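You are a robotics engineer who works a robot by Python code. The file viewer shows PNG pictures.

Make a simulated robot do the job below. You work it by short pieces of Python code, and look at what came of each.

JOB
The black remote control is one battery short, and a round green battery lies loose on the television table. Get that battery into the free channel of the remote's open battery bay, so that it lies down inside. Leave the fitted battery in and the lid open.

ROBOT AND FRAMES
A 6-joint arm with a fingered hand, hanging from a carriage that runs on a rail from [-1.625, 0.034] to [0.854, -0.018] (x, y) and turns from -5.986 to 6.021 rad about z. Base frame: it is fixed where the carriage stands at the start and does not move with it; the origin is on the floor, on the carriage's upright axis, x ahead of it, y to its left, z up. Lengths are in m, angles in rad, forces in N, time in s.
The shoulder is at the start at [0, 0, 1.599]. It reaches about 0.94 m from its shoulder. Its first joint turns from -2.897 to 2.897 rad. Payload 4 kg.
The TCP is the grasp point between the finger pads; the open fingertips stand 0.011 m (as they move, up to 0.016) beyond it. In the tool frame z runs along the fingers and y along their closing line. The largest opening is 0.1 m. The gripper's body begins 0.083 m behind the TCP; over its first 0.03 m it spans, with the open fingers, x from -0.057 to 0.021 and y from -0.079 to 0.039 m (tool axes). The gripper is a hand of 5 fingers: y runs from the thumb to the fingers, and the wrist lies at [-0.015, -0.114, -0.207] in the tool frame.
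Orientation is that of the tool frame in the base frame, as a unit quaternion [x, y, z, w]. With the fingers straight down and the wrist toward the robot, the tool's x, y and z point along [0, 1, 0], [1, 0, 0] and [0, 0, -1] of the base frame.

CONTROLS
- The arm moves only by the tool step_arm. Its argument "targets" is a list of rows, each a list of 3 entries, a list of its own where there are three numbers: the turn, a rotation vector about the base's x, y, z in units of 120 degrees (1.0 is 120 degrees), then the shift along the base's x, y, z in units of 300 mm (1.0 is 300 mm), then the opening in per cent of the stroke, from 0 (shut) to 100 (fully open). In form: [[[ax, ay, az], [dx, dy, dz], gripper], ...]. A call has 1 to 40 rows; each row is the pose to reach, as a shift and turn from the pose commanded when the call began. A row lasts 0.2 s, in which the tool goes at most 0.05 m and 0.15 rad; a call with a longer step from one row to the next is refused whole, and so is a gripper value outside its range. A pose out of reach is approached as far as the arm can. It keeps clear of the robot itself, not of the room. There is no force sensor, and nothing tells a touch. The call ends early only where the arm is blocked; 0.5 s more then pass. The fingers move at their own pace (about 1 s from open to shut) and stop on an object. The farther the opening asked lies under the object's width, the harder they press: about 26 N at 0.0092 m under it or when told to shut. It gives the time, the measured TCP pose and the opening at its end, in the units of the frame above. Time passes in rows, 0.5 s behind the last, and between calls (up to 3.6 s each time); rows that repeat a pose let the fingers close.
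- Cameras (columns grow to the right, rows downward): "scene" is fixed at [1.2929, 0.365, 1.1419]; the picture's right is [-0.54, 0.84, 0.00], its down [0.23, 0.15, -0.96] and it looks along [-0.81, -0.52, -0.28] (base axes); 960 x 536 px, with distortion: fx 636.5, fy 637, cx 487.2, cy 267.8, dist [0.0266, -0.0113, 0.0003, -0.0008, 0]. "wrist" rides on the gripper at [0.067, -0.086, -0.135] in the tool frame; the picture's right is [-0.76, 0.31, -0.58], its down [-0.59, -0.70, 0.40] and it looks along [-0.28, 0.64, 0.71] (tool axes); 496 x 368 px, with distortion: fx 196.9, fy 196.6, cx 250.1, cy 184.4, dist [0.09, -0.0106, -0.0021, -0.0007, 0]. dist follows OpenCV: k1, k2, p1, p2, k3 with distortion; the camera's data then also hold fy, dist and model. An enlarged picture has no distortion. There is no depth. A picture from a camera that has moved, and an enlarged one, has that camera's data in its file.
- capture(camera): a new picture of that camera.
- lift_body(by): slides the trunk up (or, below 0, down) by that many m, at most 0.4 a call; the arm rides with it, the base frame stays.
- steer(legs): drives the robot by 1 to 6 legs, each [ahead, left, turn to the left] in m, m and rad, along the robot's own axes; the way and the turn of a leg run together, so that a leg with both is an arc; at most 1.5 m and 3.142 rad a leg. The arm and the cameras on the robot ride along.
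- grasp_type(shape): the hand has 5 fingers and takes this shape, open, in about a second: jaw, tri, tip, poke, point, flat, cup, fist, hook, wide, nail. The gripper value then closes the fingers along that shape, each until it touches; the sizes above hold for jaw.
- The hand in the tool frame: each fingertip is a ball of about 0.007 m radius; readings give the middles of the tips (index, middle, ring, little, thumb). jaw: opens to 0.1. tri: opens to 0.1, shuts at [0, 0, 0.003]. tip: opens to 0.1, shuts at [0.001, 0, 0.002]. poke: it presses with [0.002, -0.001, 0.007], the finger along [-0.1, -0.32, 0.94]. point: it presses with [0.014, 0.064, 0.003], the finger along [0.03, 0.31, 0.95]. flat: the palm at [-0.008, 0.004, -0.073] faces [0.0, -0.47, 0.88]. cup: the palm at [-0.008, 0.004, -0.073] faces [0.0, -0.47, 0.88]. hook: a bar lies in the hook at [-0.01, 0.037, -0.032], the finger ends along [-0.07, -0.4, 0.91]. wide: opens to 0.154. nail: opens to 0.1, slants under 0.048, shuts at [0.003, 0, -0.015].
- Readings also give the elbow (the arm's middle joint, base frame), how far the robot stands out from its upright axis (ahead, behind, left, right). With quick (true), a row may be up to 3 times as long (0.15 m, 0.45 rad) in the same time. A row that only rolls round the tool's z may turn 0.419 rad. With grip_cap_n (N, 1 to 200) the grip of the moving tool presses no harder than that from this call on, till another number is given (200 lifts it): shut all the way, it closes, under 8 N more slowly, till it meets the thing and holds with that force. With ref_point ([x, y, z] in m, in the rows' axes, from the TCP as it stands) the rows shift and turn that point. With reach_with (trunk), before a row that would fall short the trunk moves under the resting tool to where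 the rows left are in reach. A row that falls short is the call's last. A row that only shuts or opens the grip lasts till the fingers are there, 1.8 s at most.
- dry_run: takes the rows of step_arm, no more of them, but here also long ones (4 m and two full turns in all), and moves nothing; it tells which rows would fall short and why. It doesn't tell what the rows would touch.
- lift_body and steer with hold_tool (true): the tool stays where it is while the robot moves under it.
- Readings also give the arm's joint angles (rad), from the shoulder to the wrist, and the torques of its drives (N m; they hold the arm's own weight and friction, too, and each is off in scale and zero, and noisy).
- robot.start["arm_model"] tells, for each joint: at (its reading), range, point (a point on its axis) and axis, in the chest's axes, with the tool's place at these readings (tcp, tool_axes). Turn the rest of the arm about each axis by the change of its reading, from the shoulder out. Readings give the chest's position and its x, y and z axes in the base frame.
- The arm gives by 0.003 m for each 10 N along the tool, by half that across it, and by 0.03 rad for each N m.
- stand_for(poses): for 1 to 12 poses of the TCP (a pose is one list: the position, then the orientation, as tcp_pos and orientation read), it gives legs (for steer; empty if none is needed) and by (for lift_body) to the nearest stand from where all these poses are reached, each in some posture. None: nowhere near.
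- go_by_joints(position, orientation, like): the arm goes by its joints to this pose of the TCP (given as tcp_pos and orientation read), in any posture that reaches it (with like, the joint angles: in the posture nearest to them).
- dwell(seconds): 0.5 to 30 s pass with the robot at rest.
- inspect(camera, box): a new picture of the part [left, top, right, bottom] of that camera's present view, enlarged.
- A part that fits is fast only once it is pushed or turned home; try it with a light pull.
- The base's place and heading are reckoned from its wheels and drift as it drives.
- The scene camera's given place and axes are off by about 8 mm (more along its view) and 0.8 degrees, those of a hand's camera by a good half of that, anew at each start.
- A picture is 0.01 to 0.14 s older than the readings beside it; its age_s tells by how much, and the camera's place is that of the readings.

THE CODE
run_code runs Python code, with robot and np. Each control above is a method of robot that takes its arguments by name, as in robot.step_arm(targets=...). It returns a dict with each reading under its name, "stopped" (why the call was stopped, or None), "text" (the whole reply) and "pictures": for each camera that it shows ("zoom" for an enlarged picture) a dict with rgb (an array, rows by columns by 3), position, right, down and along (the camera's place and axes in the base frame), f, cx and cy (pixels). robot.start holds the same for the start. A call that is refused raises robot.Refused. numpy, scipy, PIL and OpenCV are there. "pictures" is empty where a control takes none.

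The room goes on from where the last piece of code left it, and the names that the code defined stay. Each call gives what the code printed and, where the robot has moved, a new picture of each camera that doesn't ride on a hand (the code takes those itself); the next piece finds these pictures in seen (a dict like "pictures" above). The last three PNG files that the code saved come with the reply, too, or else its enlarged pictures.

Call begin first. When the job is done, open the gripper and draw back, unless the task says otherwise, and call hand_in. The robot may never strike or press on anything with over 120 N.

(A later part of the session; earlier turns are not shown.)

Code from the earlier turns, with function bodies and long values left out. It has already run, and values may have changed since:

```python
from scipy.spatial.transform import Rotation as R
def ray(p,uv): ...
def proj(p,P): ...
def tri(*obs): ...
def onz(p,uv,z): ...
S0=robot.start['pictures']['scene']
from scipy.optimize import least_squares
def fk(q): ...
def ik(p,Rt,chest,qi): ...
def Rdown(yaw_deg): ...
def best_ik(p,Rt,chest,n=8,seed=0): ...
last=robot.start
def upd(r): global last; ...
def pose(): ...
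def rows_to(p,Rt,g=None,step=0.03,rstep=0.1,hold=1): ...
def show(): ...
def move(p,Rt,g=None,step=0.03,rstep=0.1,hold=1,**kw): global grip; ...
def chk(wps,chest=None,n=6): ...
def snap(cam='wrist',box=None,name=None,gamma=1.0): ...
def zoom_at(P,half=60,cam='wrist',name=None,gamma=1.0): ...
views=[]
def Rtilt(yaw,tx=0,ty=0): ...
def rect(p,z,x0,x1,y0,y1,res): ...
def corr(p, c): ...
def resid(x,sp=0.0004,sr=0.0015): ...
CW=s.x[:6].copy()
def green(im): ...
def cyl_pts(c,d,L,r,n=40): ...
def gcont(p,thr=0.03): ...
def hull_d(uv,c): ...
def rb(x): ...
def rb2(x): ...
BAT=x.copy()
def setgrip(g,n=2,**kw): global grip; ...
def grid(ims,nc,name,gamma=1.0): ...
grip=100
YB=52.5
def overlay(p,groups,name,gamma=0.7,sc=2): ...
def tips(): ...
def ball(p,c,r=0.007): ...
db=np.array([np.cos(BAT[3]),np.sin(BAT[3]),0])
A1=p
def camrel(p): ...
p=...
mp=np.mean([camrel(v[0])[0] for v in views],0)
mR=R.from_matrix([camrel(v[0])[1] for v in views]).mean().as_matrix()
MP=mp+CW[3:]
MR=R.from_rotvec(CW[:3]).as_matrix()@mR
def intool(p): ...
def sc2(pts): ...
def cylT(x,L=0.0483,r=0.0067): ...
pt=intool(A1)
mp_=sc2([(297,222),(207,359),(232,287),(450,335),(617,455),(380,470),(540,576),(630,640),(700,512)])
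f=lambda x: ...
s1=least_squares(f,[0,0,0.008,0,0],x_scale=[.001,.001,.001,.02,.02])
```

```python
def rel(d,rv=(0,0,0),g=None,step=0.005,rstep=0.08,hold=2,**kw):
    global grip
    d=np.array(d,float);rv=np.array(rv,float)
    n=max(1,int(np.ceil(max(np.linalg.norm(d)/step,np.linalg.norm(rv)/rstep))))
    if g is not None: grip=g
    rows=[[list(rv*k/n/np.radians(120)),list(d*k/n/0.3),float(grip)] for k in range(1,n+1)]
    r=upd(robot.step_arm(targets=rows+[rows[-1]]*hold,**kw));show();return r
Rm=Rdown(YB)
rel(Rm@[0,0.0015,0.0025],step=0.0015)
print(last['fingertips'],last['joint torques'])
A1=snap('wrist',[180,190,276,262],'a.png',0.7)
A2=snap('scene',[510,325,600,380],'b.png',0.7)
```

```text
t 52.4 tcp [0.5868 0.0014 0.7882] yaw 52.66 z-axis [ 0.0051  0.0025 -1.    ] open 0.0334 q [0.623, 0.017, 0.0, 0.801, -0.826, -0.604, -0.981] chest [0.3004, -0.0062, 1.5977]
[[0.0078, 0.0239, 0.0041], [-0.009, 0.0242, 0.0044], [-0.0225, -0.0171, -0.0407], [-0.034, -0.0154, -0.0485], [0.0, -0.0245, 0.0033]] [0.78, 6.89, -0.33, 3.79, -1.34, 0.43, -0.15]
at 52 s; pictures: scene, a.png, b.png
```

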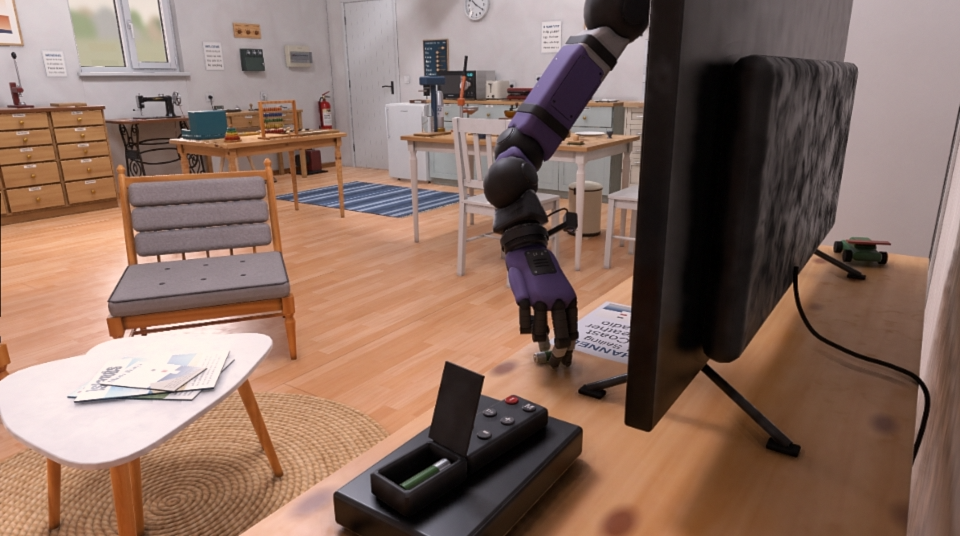

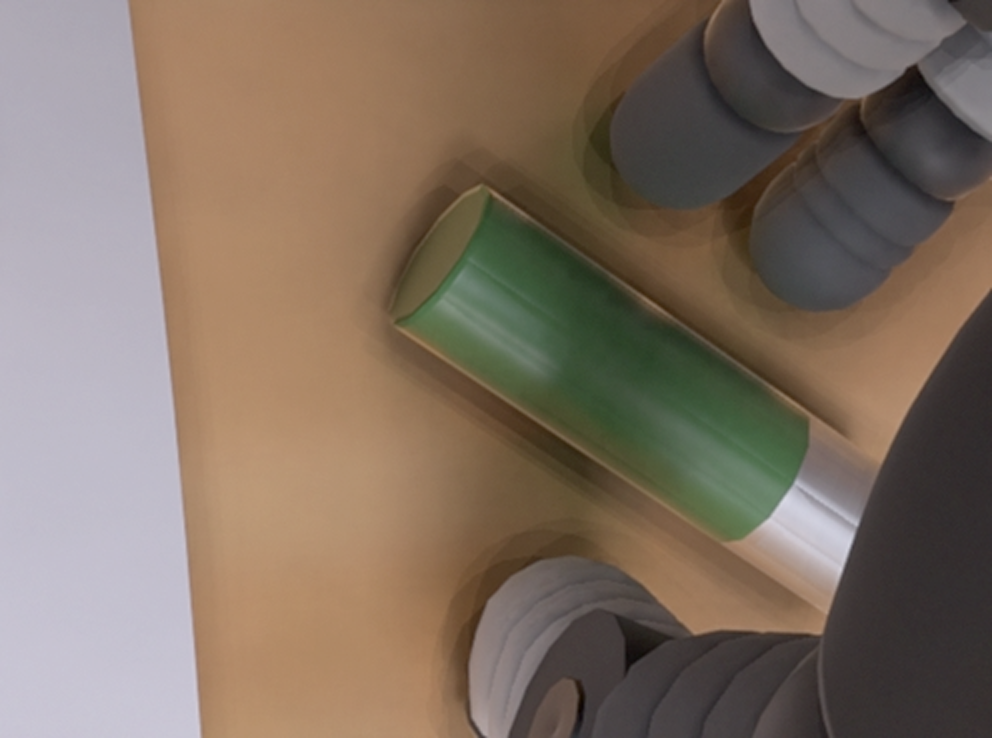

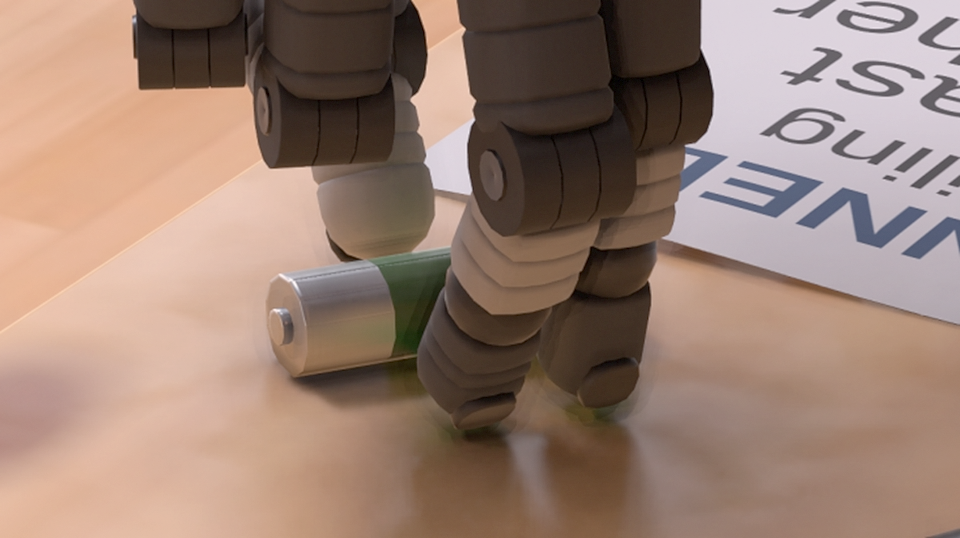

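```python
rel([0,0,-0.0006],hold=1)
setgrip(22,n=2,grip_cap_n=7)
setgrip(0,n=4,grip_cap_n=7)
show();print(last['text'])
A1=snap('wrist',[190,185,286,257],'a.png',0.7)
A2=snap('scene',[510,325,600,380],'b.png',0.7)
```

```text
t 52.9 tcp [0.5867 0.0013 0.7882] yaw 52.66 z-axis [ 0.0051  0.0025 -1.    ] open 0.0334 q [0.625, 0.016, 0.0, 0.803, -0.826, -0.604, -0.981] chest [0.3004, -0.0062, 1.5977]
22 open 0.023 [[0.0077, 0.0165, 0.0043], [-0.0086, 0.0181, 0.0033], [-0.0225, -0.0171, -0.0407], [-0.0331, -0.0153, -0.0488], [0.0001, -0.0177, 0.0022]]
0 open 0.0093 [[0.0081, 0.012, 0.0041], [-0.0089, 0.0115, 0.004], [-0.022, -0.0188, -0.0492], [-0.0318, -0.0178, -0.0579], [0.0005, -0.0119, 0.004]]
t 55.7 tcp [0.5868 0.0014 0.7879] yaw 52.66 z-axis [ 0.0051  0.0025 -1.    ] open 0.0093 q [0.623, 0.017, 0.0, 0.799, -0.824, -0.604, -0.983] chest [0.3004, -0.0062, 1.5977]
clock: 55.7
tcp_pos: [0.5868, 0.0014, 0.7879]
orientation: [0.32, 0.947, 0.002, 0.002]
opening: 0.0093
shape: tri
fingertips: [[0.0081, 0.012, 0.0041], [-0.0089, 0.0115, 0.004], [-0.022, -0.0188, -0.0492], [-0.0318, -0.0178, -0.0579], [0.0005, -0.0119, 0.004]]
joint angles: [0.623, 0.017, 0.0, 0.799, -0.824, -0.604, -0.983]
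joint torques: [0.36, 6.94, -0.17, 3.31, -0.96, 0.36, -0.15]
elbow: [0.3358, -0.0363, 1.2283]
joints allow a turn about the tool's z of: [2.618, -0.524]
trunk travel left (down, up): [-0.552, 0.048]
robot x, y, heading: [0.3005, -0.0064, 0.003]
stands out: [0.349, 0.099, 0.099, 0.178]
chest position: [0.3004, -0.0062, 1.5977]
chest axes: [[1.0, 0.0034, 0.0001], [-0.0034, 1.0, 0.0001], [-0.0001, -0.0001, 1.0]]
at 56 s; pictures: scene, a.png, b.png
```

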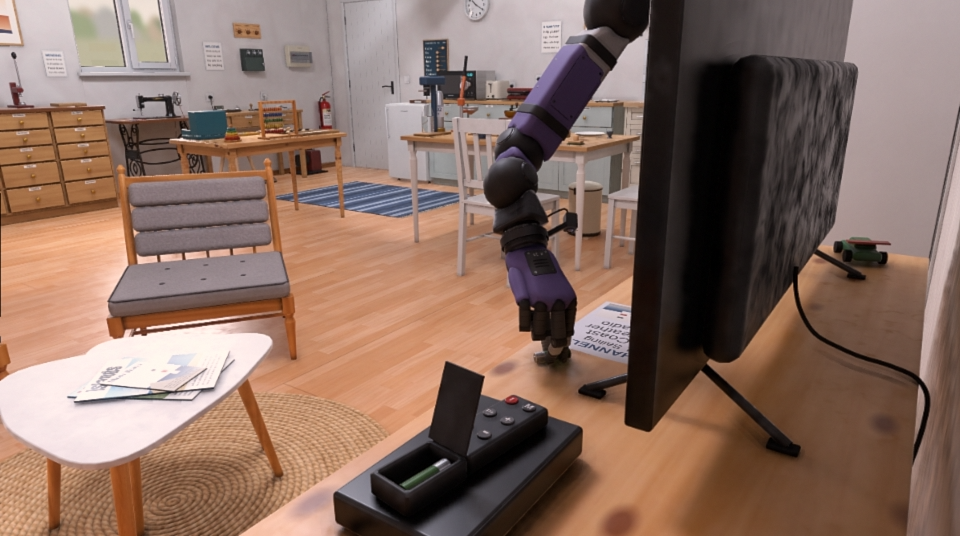

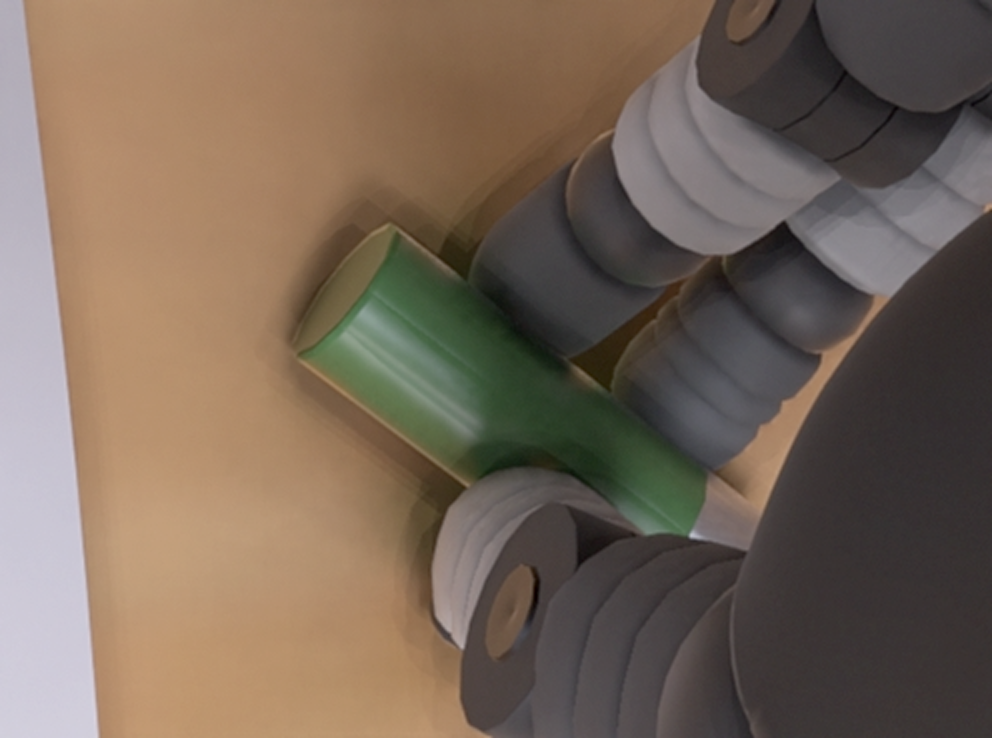

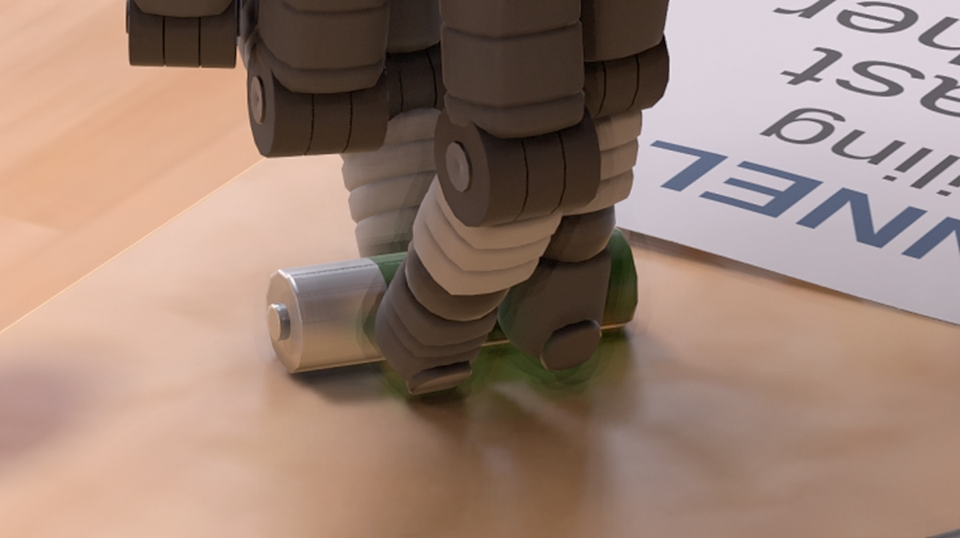

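```python
rel([0,0,0.02],step=0.004,hold=3)
print(last['fingertips'])
A1=snap('wrist',[190,185,286,257],'a.png',0.7)
A2=snap('scene',[510,312,600,372],'b.png',0.7)
```

```text
t 57.5 tcp [0.5864 0.0003 0.8073] yaw 52.66 z-axis [ 0.0051  0.0025 -1.    ] open 0.0091 q [0.641, -0.035, 0.0, 0.948, -0.885, -0.674, -0.901] chest [0.3004, -0.0062, 1.5977]
[[0.0082, 0.0117, 0.0021], [-0.0089, 0.0115, 0.004], [-0.0224, -0.0185, -0.0542], [-0.0314, -0.017, -0.0616], [0.0005, -0.0119, 0.004]]
at 58 s; pictures: scene, a.png, b.png
```

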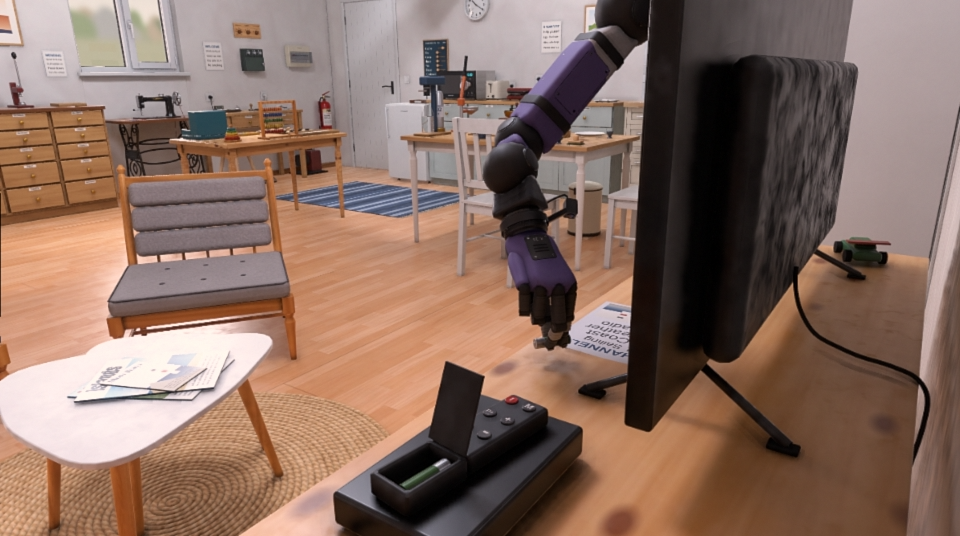

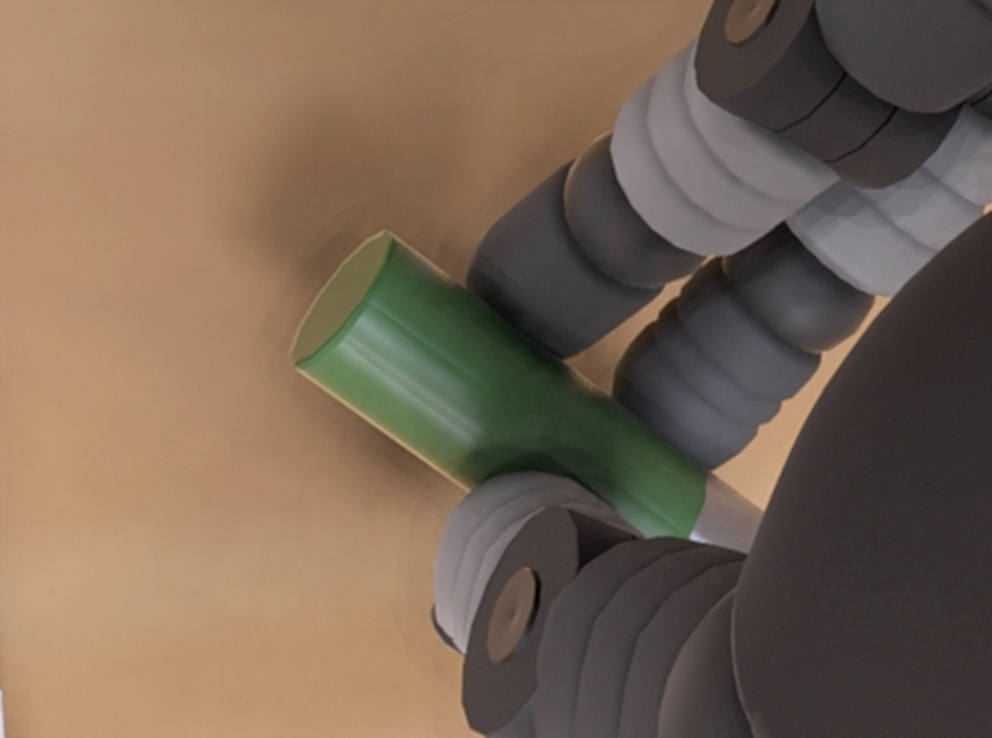

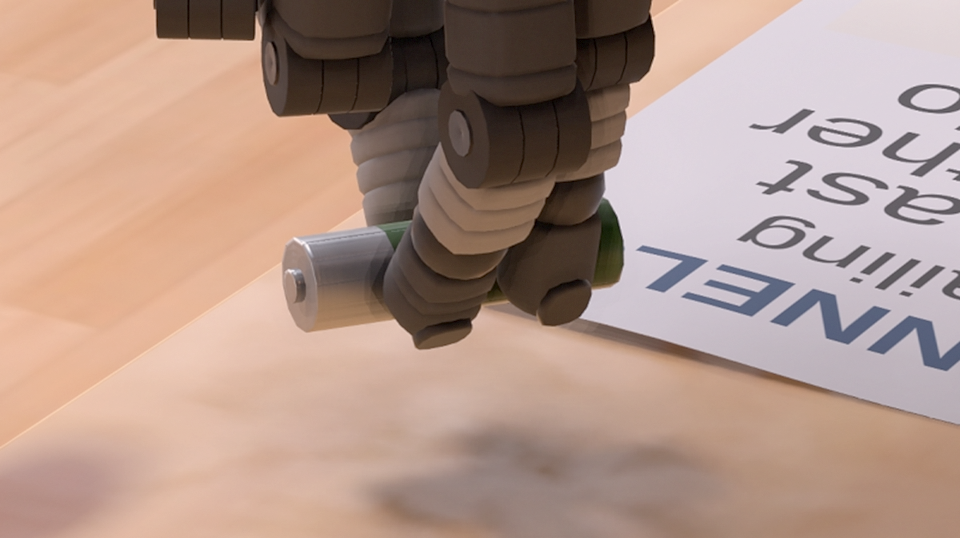

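```python
rel([-0.005,0,0.10],step=0.02,hold=1)
r=upd(robot.lift_body(by=0.033));show()
print(last['fingertips'])
A1=snap('wrist',[190,185,286,257],'a.png',0.7)
for y in (0.04,0.05): 
    o,v=ray(S0,(445,362));print('lid top',o+v*(y-o[1])/v[1])
chk([((0.93-0.35,0.05,0.94),Rdown(82)),((0.93-0.35,0.05,0.84),Rdown(82))],n=3)
```

```text
t 59.1 tcp [0.5808 0.0022 0.9069] yaw 52.66 z-axis [ 0.0025  0.0013 -1.    ] open 0.0086 q [0.714, -0.164, 0.0, 1.45, -1.264, -0.887, -0.464] chest [0.3003, -0.0063, 1.5977]
t 60.1 tcp [0.5798 0.0002 0.9398] yaw 52.66 z-axis [ 0.0051  0.0025 -1.    ] open 0.0086 q [0.714, -0.161, 0.0, 1.447, -1.265, -0.885, -0.461] chest [0.3006, -0.0067, 1.6304]
[[0.0095, 0.0117, 0.0029], [-0.0089, 0.0115, 0.004], [-0.0233, -0.0202, -0.0547], [-0.0314, -0.017, -0.0616], [-0.001, -0.0121, 0.0028]]
lid top [0.8613 0.04   0.8964]
lid top [0.8746 0.05   0.904 ]
[0.5799 0.0168 0.9399] [ 0.65 -0.11  1.39 -1.36 -0.91 -0.48] 0.0
[0.5799 0.0334 0.9399] [ 0.57 -0.05  1.33 -1.43 -0.94 -0.5 ] 0.0
[0.58 0.05 0.94] [ 0.48  0.    1.26 -1.47 -0.97 -0.54] 0.0029
[0.58   0.05   0.9067] [ 0.48  0.02  1.12 -1.31 -0.94 -0.73] 0.0
[0.58   0.05   0.8733] [ 0.46  0.05  0.96 -1.14 -0.89 -0.93] 0.0
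[0.58 0.05 0.84] [ 0.44  0.11  0.75 -0.98 -0.81 -1.11] 0.0
at 60 s; pictures: scene, a.png
```

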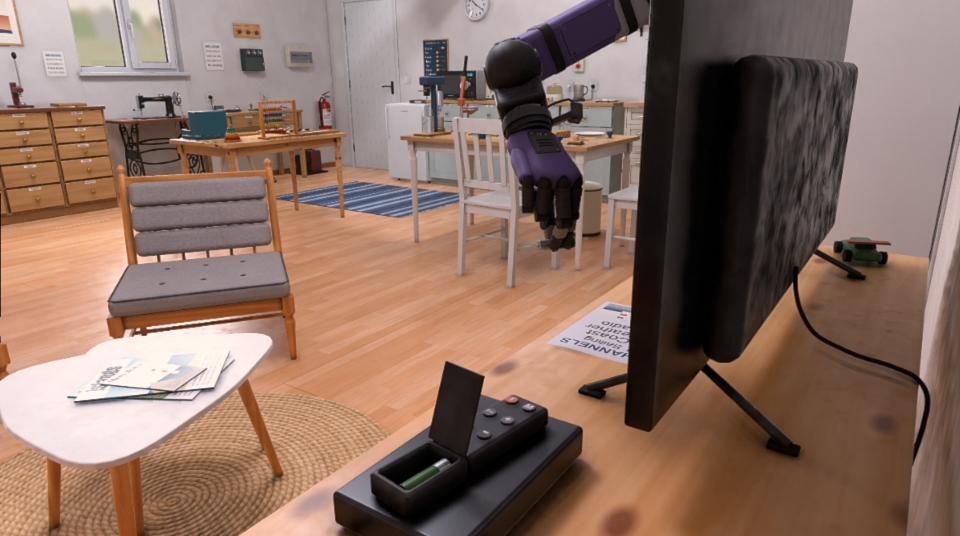

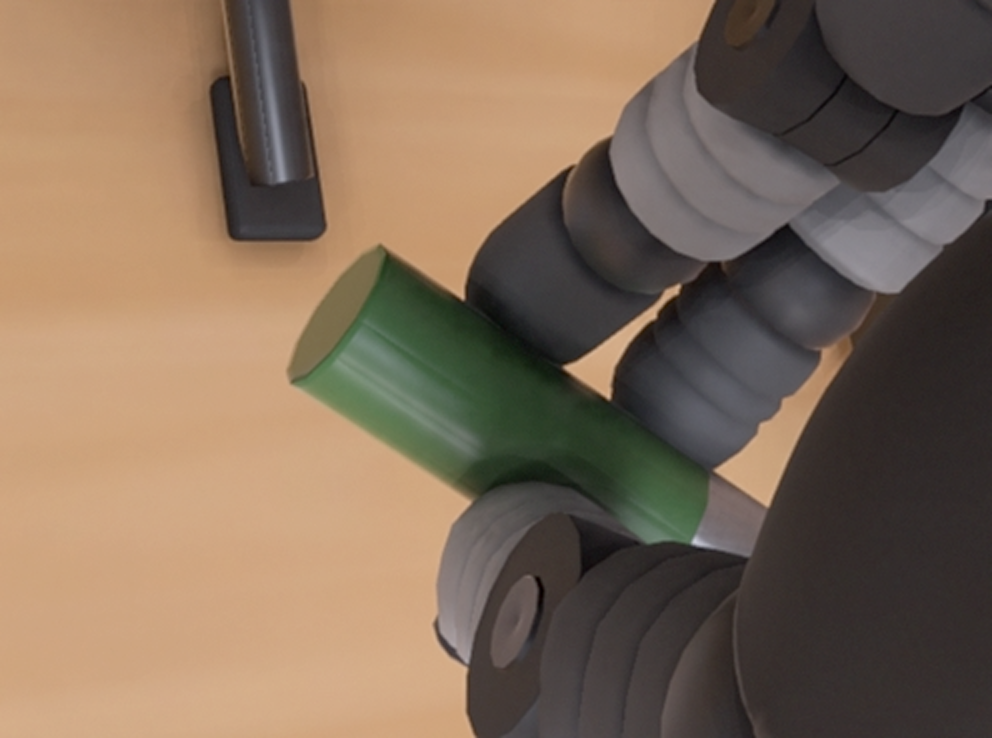

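```python
A0=snap('wrist',[190,185,286,257])
r=upd(robot.steer(legs=[[0.335,0,0]]));show();print(last['fingertips'])
A1=snap('wrist',[190,185,286,257])
grid([A0['rgb'],A1['rgb']],2,'a.png',0.7)
W2=snap(name='b.png',gamma=0.7)
```

```text
t 62.5 tcp [ 0.9153 -0.007   0.9409] yaw 52.55 z-axis [ 0.0025  0.0013 -1.    ] open 0.0082 q [0.714, -0.161, 0.0, 1.447, -1.265, -0.885, -0.461] chest [0.6357, -0.0141, 1.6309]
[[0.0095, 0.0117, 0.0029], [-0.0086, 0.0106, 0.0024], [-0.0233, -0.0202, -0.0547], [-0.0314, -0.017, -0.0616], [-0.0006, -0.012, 0.0033]]
at 62 s; pictures: scene, a.png, b.png
```

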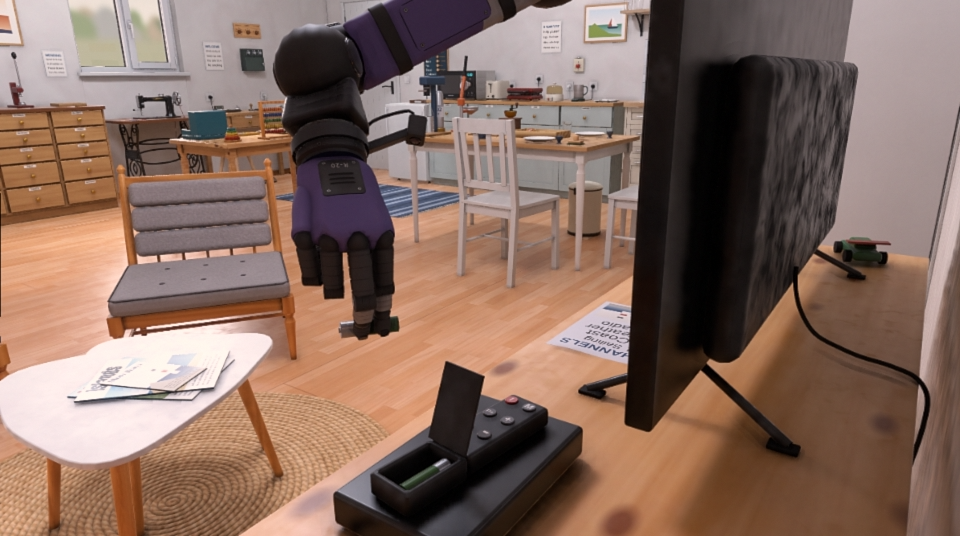

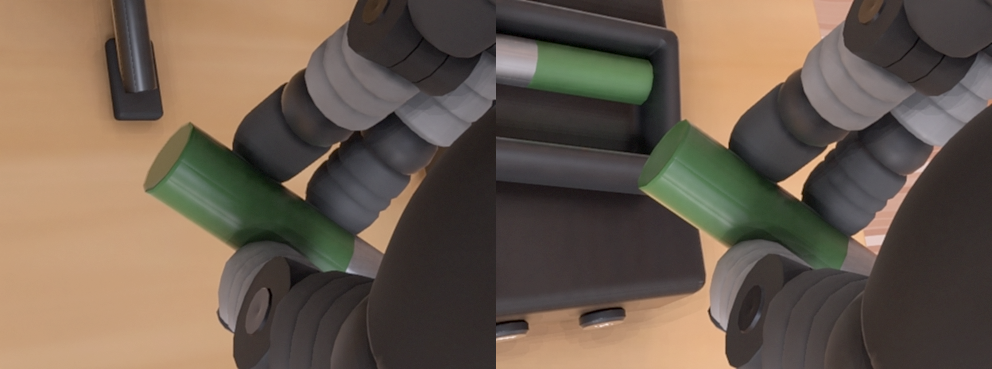

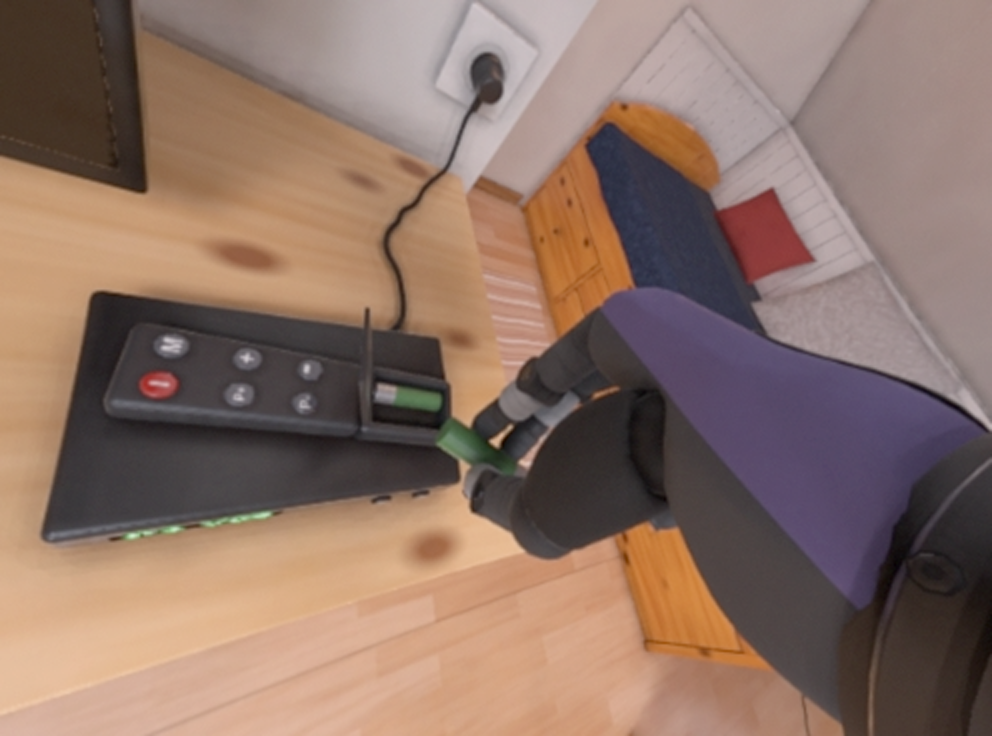

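```python
B1=snap('wrist',[160,170,243,232],'a.png',0.5)
SB=snap('scene',[355,400,515,500],'b.png',0.5)
SH1=snap('scene',[290,270,450,360],'c.png',0.6)
print({k:v for k,v in SB.items() if k!='rgb'})
```

```text
{'position': array([1.2929, 0.365 , 1.1419]), 'right': array([-0.5426,  0.84  ,  0.    ]), 'down': array([ 0.2328,  0.1504, -0.9608]), 'along': array([-0.8071, -0.5214, -0.2771]), 'f': 3441.4, 'cx': 761.0, 'cy': -712.3, 'age_s': 0.049, 'tcp': array([ 0.9153, -0.007 ,  0.9409]), 'Rt': array([[-0.7939,  0.6081,  0.0025],
       [ 0.6081,  0.7939,  0.0013],
       [-0.0013,  0.0025, -1.    ]])}
at 62 s; pictures: a.png, b.png, c.png
```

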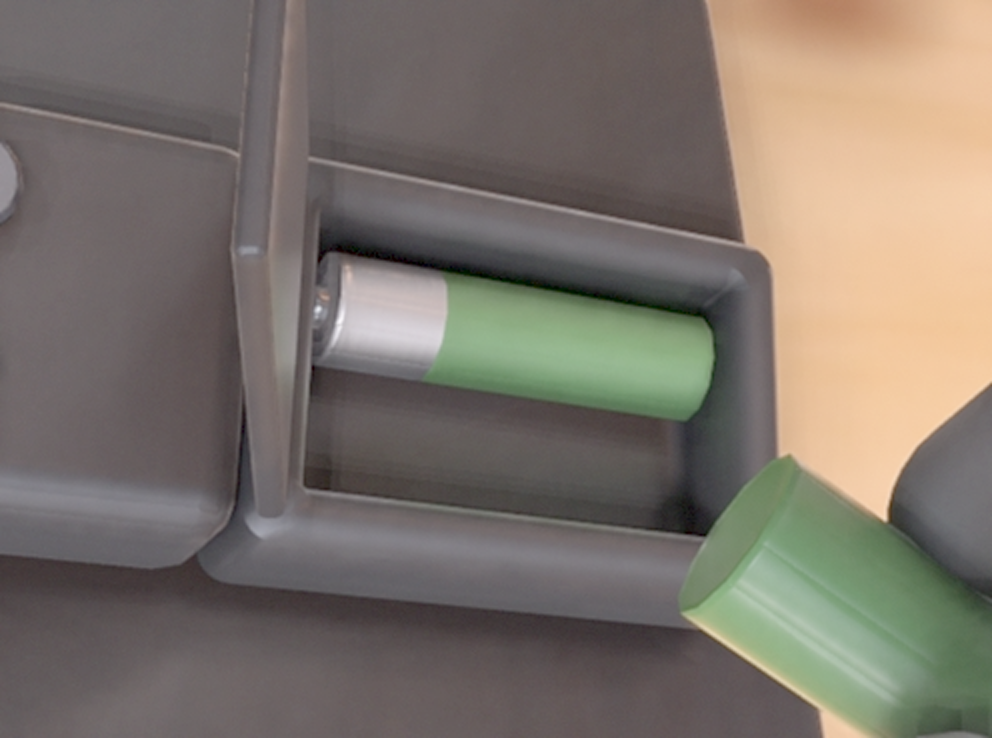

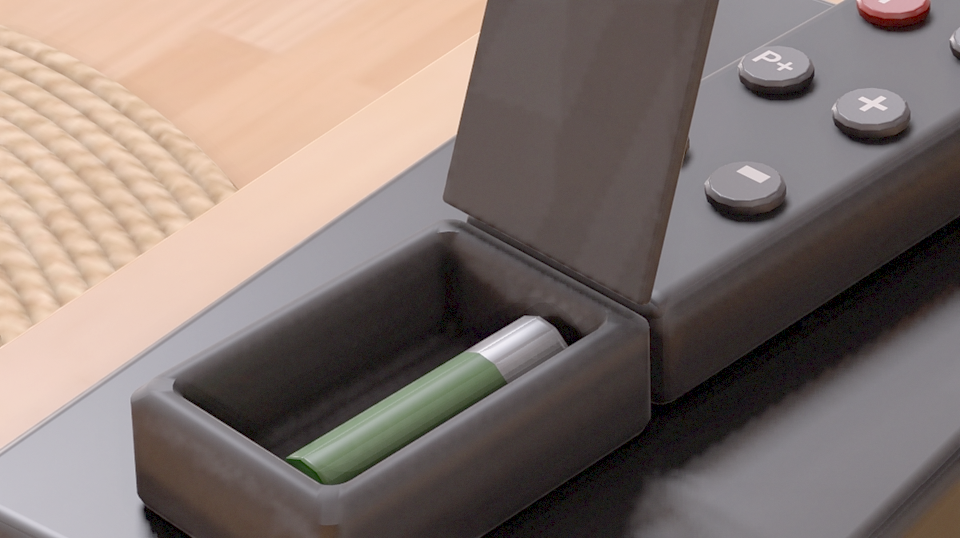

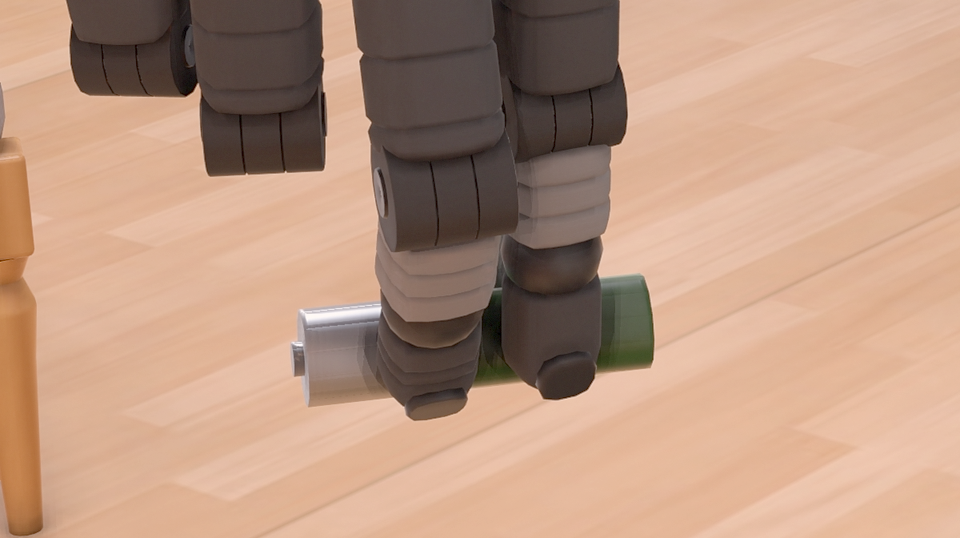

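```python
b1=corr(B1,CW)
print('inner far-lid corner(free side)',tri((b1,sc2((303,490))),(SB,(440,233))))
print('inner open end (fitted side)',tri((b1,sc2((745,268))),(SB,(330,486))))
print('band top',tri((b1,sc2((446,300))),(SB,(478,356))))
print('lid top free side',tri((b1,sc2((250,250))),(S0,(445,362))))
rr=rows_to((0.935,0.02,0.93),Rdown(78));print(robot.dry_run(targets=rr)['text'])
```

```text
inner far-lid corner(free side) (array([0.9012, 0.0454, 0.8345]), [0.003, 0.003])
inner open end (fitted side) (array([0.9626, 0.073 , 0.8335]), [0.0029, 0.0029])
band top (array([0.9222, 0.0692, 0.8313]), [0.003, 0.003])
lid top free side (array([0.8734, 0.0452, 0.9019]), [0.0031, 0.0031])
every row is in reach
fingertips at the last pose, as now bent (base frame): [[0.929, 0.033, 0.926], [0.946, 0.03, 0.926], [0.953, -0.004, 0.984], [0.963, -0.003, 0.991], [0.933, 0.009, 0.926]]
at 62 s; pictures: scene
```

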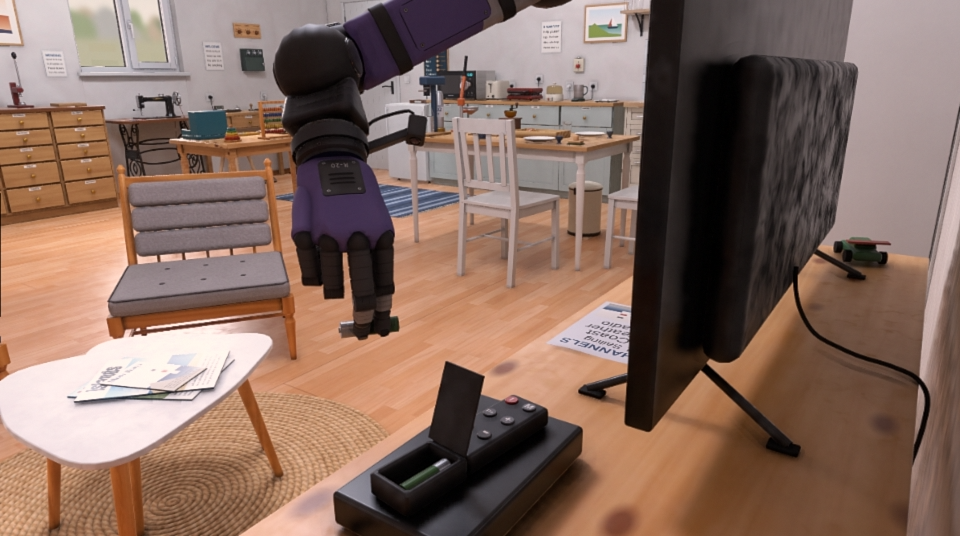

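```python
BC=np.array([0.932,0.058,0.83])
def both(tag=None):
    w=zoom_at(BC,46);p0,_=pose()
    sh=zoom_at(p0+[0,0,-0.005],80,'scene')
    h=snap('wrist',[190,185,286,257])
    return dict(w=w,sh=sh,h=h,tips=np.array(last['fingertips']))
move((0.945,0.03,0.925),Rdown(80),step=0.012,rstep=0.07,hold=2)
V2=both();print(last['fingertips'])
move((0.937,0.052,0.89),Rdown(80),step=0.01,hold=2)
V3=both();print(last['fingertips'])
overlay(V2['w'],[],'a.png',0.5);overlay(V3['w'],[],'b.png',0.5);overlay(V3['sh'],[],'c.png',0.6)
```

```text
t 64.6 tcp [0.9456 0.0308 0.9252] yaw 80.13 z-axis [ 0.0022  0.0018 -1.    ] open 0.0093 q [0.476, 0.089, 0.0, 1.101, -1.351, -0.939, -0.644] chest [0.6361, -0.0139, 1.6318]
[[0.0077, 0.0119, 0.0035], [-0.0086, 0.0106, 0.0024], [-0.0233, -0.0202, -0.0547], [-0.0314, -0.017, -0.0616], [-0.0006, -0.012, 0.0033]]
t 66.0 tcp [0.937  0.0519 0.8884] yaw 80.13 z-axis [ 0.0022  0.0018 -1.    ] open 0.0079 q [0.41, 0.07, 0.0, 0.998, -1.152, -0.873, -0.82] chest [0.6361, -0.0139, 1.6318]
[[0.0077, 0.0119, 0.0035], [-0.0074, 0.0111, 0.0038], [-0.0233, -0.0202, -0.0547], [-0.0314, -0.017, -0.0616], [-0.0006, -0.012, 0.0033]]
at 66 s; pictures: scene, a.png, b.png, c.png
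```

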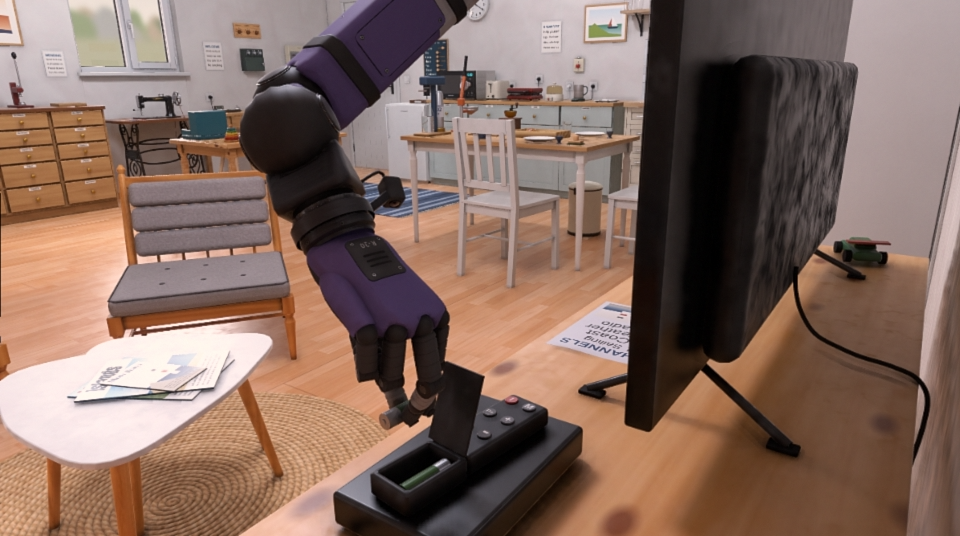

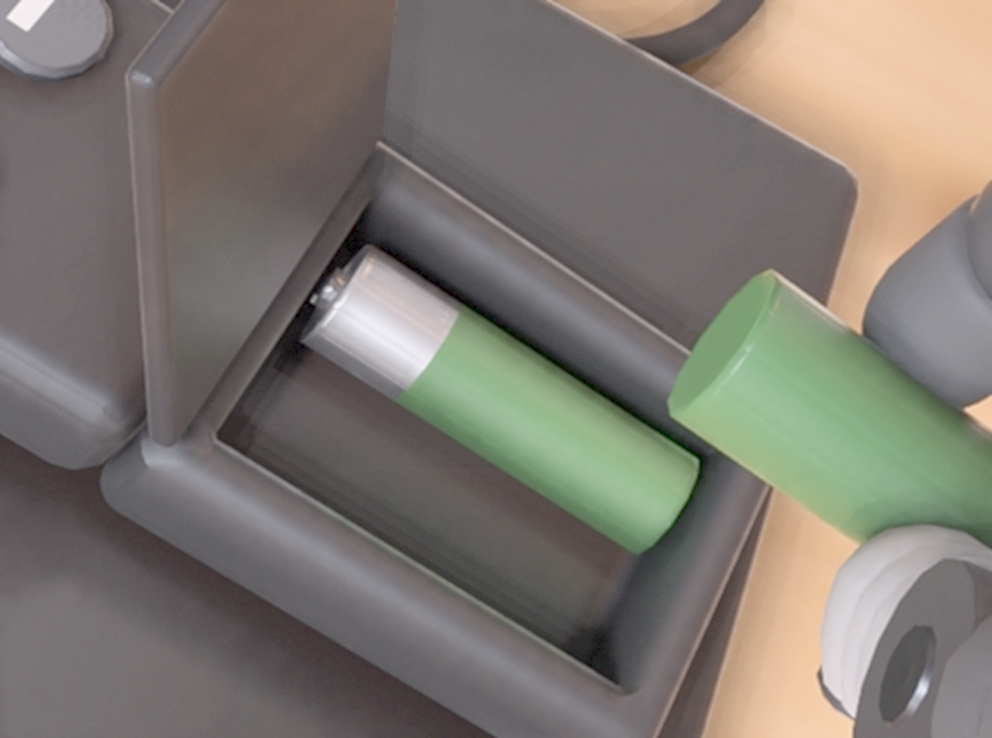

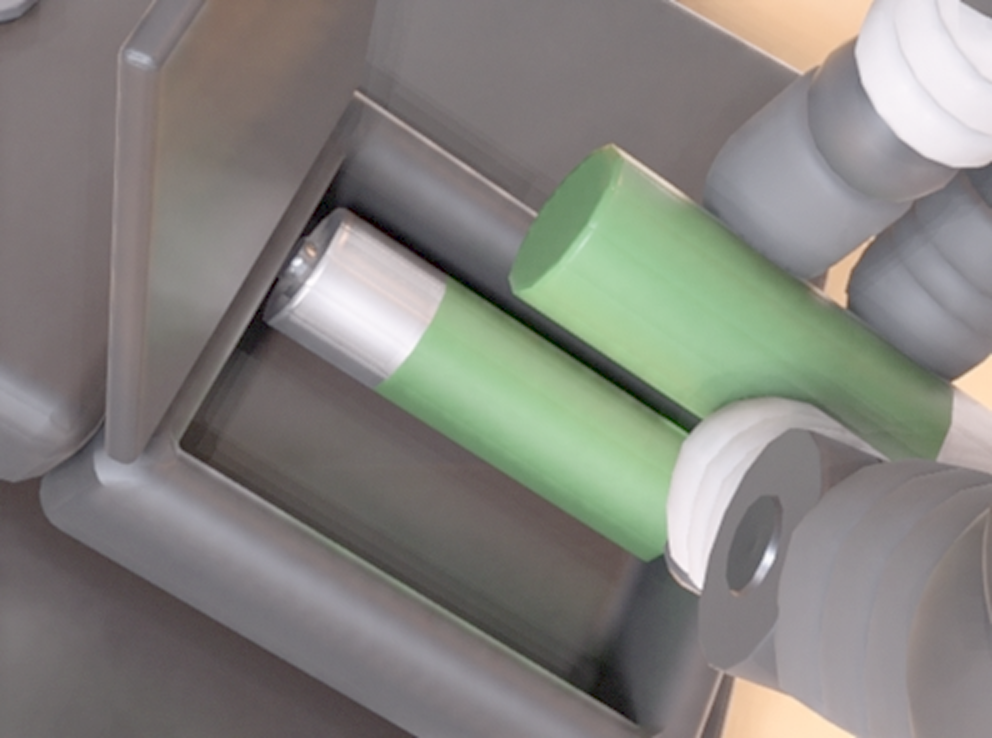

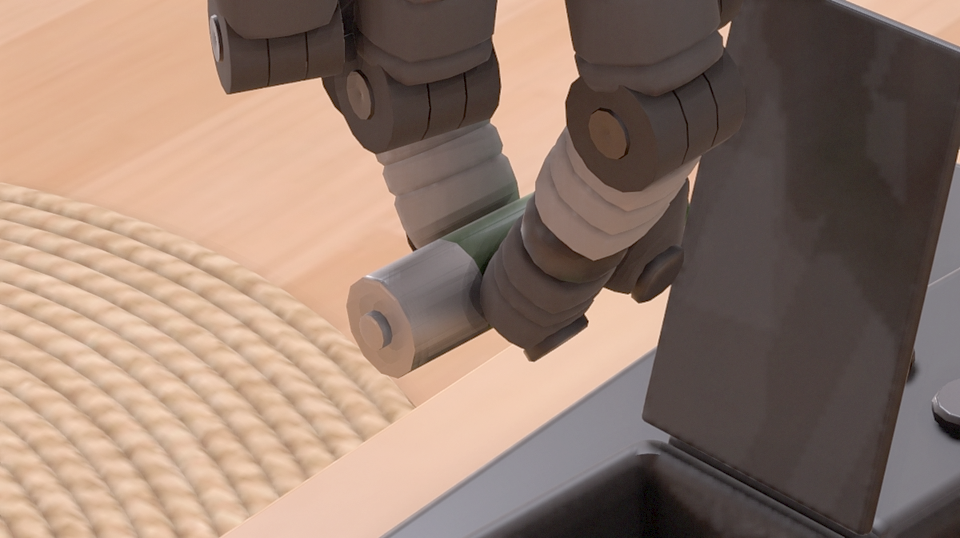

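```python
def toolpose_from(p,last_p=None):
    # average of TCP reading and the one implied by the camera's data
    Rc=np.stack([p['right'],p['down'],p['along']],1);Rt=Rc@mR.T;t=p['position']-Rt@mp
    Rm=R.from_matrix([R.from_matrix(Rt).as_matrix(),p['Rt']]).mean().as_matrix()
    return (t+p['tcp'])/2,Rm
def wcam(p,t,Rm):
    q=dict(p);q['position']=t+Rm@MP;q['right'],q['down'],q['along']=(Rm@MR).T;return q
def scam(p,c):
    q=dict(p);dR=R.from_rotvec(c[:3]).as_matrix()
    for k in ('right','down','along'): q[k]=dR@p[k]
    q['position']=p['position']+c[3:];return q
def line_d(uv2,pts):
    e=uv2[1]-uv2[0];n=np.array([e[1],-e[0]])/np.linalg.norm(e);return (pts-uv2[0])@n
LB,RB=0.0483,0.0068
def bayframe(x):
    return x[:3],R.from_euler('z',x[3]).as_matrix()
def corners(x):
    c,Rb=bayframe(x);a,b=x[4:6]
    return {k:c+Rb@np.array(v) for k,v in dict(LF=(-a,-b,0),OF=(a,-b,0),OB=(a,b,0),LB=(-a,b,0)).items()}
def fitted(x,r=RB):
    c,Rb=bayframe(x);return cyl_pts(c+Rb@x[6:9],Rb@np.array([np.cos(x[9]),np.sin(x[9]),0]),LB,r)
def heldaxis(h): return np.array([-np.cos(h[3])*np.cos(h[4]),np.sin(h[3])*np.cos(h[4]),np.sin(h[4])])
def held(h,t,Rm,r=RB): return t+cylT(h,LB,r)@Rm.T
def nub(h,t,Rm): return t+Rm@(h[:3]+heldaxis(h)*(LB/2+0.0015))
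D=[dict(w=B1,sh=SH1,cor=dict(LF=(303,490)),edge=[(400,502),(690,535)],fit=[(335,252),(445,271),(700,316),(714,355),(690,420),(428,381),(320,366)],
        hw=[(790,455),(680,610),(735,507),(885,521),(860,732)],hs=[(302,310),(310,406),(642,274),(654,366),(380,302),(388,399),(652,318)],nub=(292,359)),
   dict(w=V2['w'],sh=V2['sh'],cor=dict(LF=(215,437),OF=(622,692)),edge=[(400,552)],fit=[(370,246),(461,309),(699,460),(640,553),(401,400),(302,342),(680,515)],
        hw=[(770,270),(669,408),(703,330),(862,543),(862,338)],hs=[],nub=None),
   dict(w=V3['w'],sh=V3['sh'],cor=dict(LF=(177,447)),edge=[(640,728),(400,582)],fit=[(343,208),(447,279),(377,388),(264,320),(650,561),(685,428)],
        hw=[(612,145),(510,285),(545,208),(700,417),(850,310),(953,382)],hs=[(365,276),(349,292),(348,320),(358,348),(395,377),(415,369),(490,327),(440,239),(530,196)],nub=(373,330))]
for d_ in D: d_['pose']=toolpose_from(d_['w'])
SCOR=dict(LF=(440,233),OF=(175,385),OB=(330,486),LB=(605,320));SFIT=np.array([(530,315),(468,350),(287,460),(552,322),(567,345)],float)
def unpack(x,n):
    return x[:10],x[10:16],x[16],x[17:17+6*n].reshape(n,6),x[17+6*n:].reshape(n,5)
def vpose(d_,dv):
    t,Rm=d_['pose'];return t+dv[3:],R.from_rotvec(dv[:3]).as_matrix()@Rm
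def res_all(x):
    n=len(D);bay,sc,r,dv,hh=unpack(x,n);out=[]
    C=corners(bay);F=fitted(bay,r);S=scam(SB,sc)
    for k,uv in SCOR.items(): out.append((proj(S,[C[k]])[0]-uv)/6)
    out.append(hull_d(proj(S,F),SFIT)/2)
    for i,d_ in enumerate(D):
        t,Rm=vpose(d_,dv[i]);w=wcam(d_['w'],t,Rm);H=held(hh[i],t,Rm,r)
        for k,uv in d_['cor'].items(): out.append((proj(w,[C[k]])[0]-sc2(uv))/2)
        if d_['edge']: out.append(line_d(proj(w,[C['LF'],C['OF']]),sc2(d_['edge']))/1.5)
        if d_['fit']: out.append(hull_d(proj(w,F),sc2(d_['fit']))/1)
        out.append(hull_d(proj(w,H),sc2(d_['hw']))/1)
        s_=scam(d_['sh'],sc)
        if d_['hs']: out.append(hull_d(proj(s_,H),np.array(d_['hs'],float))/2)
        if d_['nub'] is not None: out.append((proj(s_,[nub(hh[i],t,Rm)])[0]-d_['nub'])/3)
        out+=[dv[i,:3]/0.002,dv[i,3:]/0.0006]
        if i: out.append((hh[i]-hh[i-1])/np.array([.0003,.0004,.0003,.03,.015]))
    out+=[sc[:3]/0.014,sc[3:]/0.01,[(r-0.0068)/0.0002,bay[9]/0.02],(hh[0,:3]-[0,0,0.005])/0.002]
    return np.concatenate(out)
def solve(x0):
    s=least_squares(res_all,x0,loss='soft_l1',x_scale=0.001)
    bay,sc,r,dv,hh=unpack(s.x,len(D));cov=np.linalg.pinv(s.jac.T@s.jac)
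    print('bay',bay,'yaw',np.degrees(bay[3]));print('sd',np.sqrt(np.diag(cov))[:10]);print('scene',sc,'r',r);print(dv);print(hh,np.degrees(hh[:,3:]).ravel());print('cost',s.cost,len(s.fun),np.abs(s.fun).max())
    return s.x
X=solve(np.r_[0.932,0.058,0.834,-0.15,0.028,0.017,0,0.008,-0.011,0,np.zeros(6),0.0068,np.zeros(18),np.tile([0,0,0.005,0,0],3)])
def edges(C,dz=0):
    k=['LF','OF','OB','LB','LF'];return np.vstack([np.linspace(C[a],C[b],25) for a,b in zip(k,k[1:])])+[0,0,dz]
def draw(i):
    bay,sc,r,dv,hh=unpack(X,len(D));t,Rm=vpose(D[i],dv[i])
    g=[(edges(corners(bay)),(255,255,0)),(fitted(bay,r),(255,0,0)),(held(hh[i],t,Rm,r),(0,0,255))]
    overlay(wcam(D[i]['w'],t,Rm),g,'a.png',0.5);overlay(scam(SB,sc),g,'b.png',0.5);overlay(scam(D[i]['sh'],sc),g,'c.png',0.5)
draw(2)
```

```text
bay [ 0.9329  0.0558  0.8325 -0.1708  0.0272  0.0176  0.0005  0.0083 -0.0088  0.0062] yaw -9.785270064745834
sd [0.0007 0.0007 0.0013 0.006  0.0003 0.0006 0.0003 0.0005 0.0005 0.0068]
scene [ 0.0034 -0.0139 -0.0019 -0.0092 -0.0155 -0.0028] r 0.006756976605631437
[[-0.0007  0.      0.     -0.0001  0.     -0.0007]
 [ 0.      0.      0.0002 -0.0001  0.      0.0002]
 [ 0.0003  0.0001 -0.0001  0.0003 -0.      0.0003]]
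[[ 0.     -0.0019  0.0057 -0.0117 -0.0151]
 [ 0.0003 -0.0016  0.0056 -0.008  -0.0044]
 [ 0.0001 -0.0018  0.0056  0.0054  0.0034]] [-0.6726 -0.8627 -0.4606 -0.2523  0.3081  0.1933]
cost 18.06914815885274 121 2.1807705664958412
at 66 s; pictures: a.png, b.png, c.png
```

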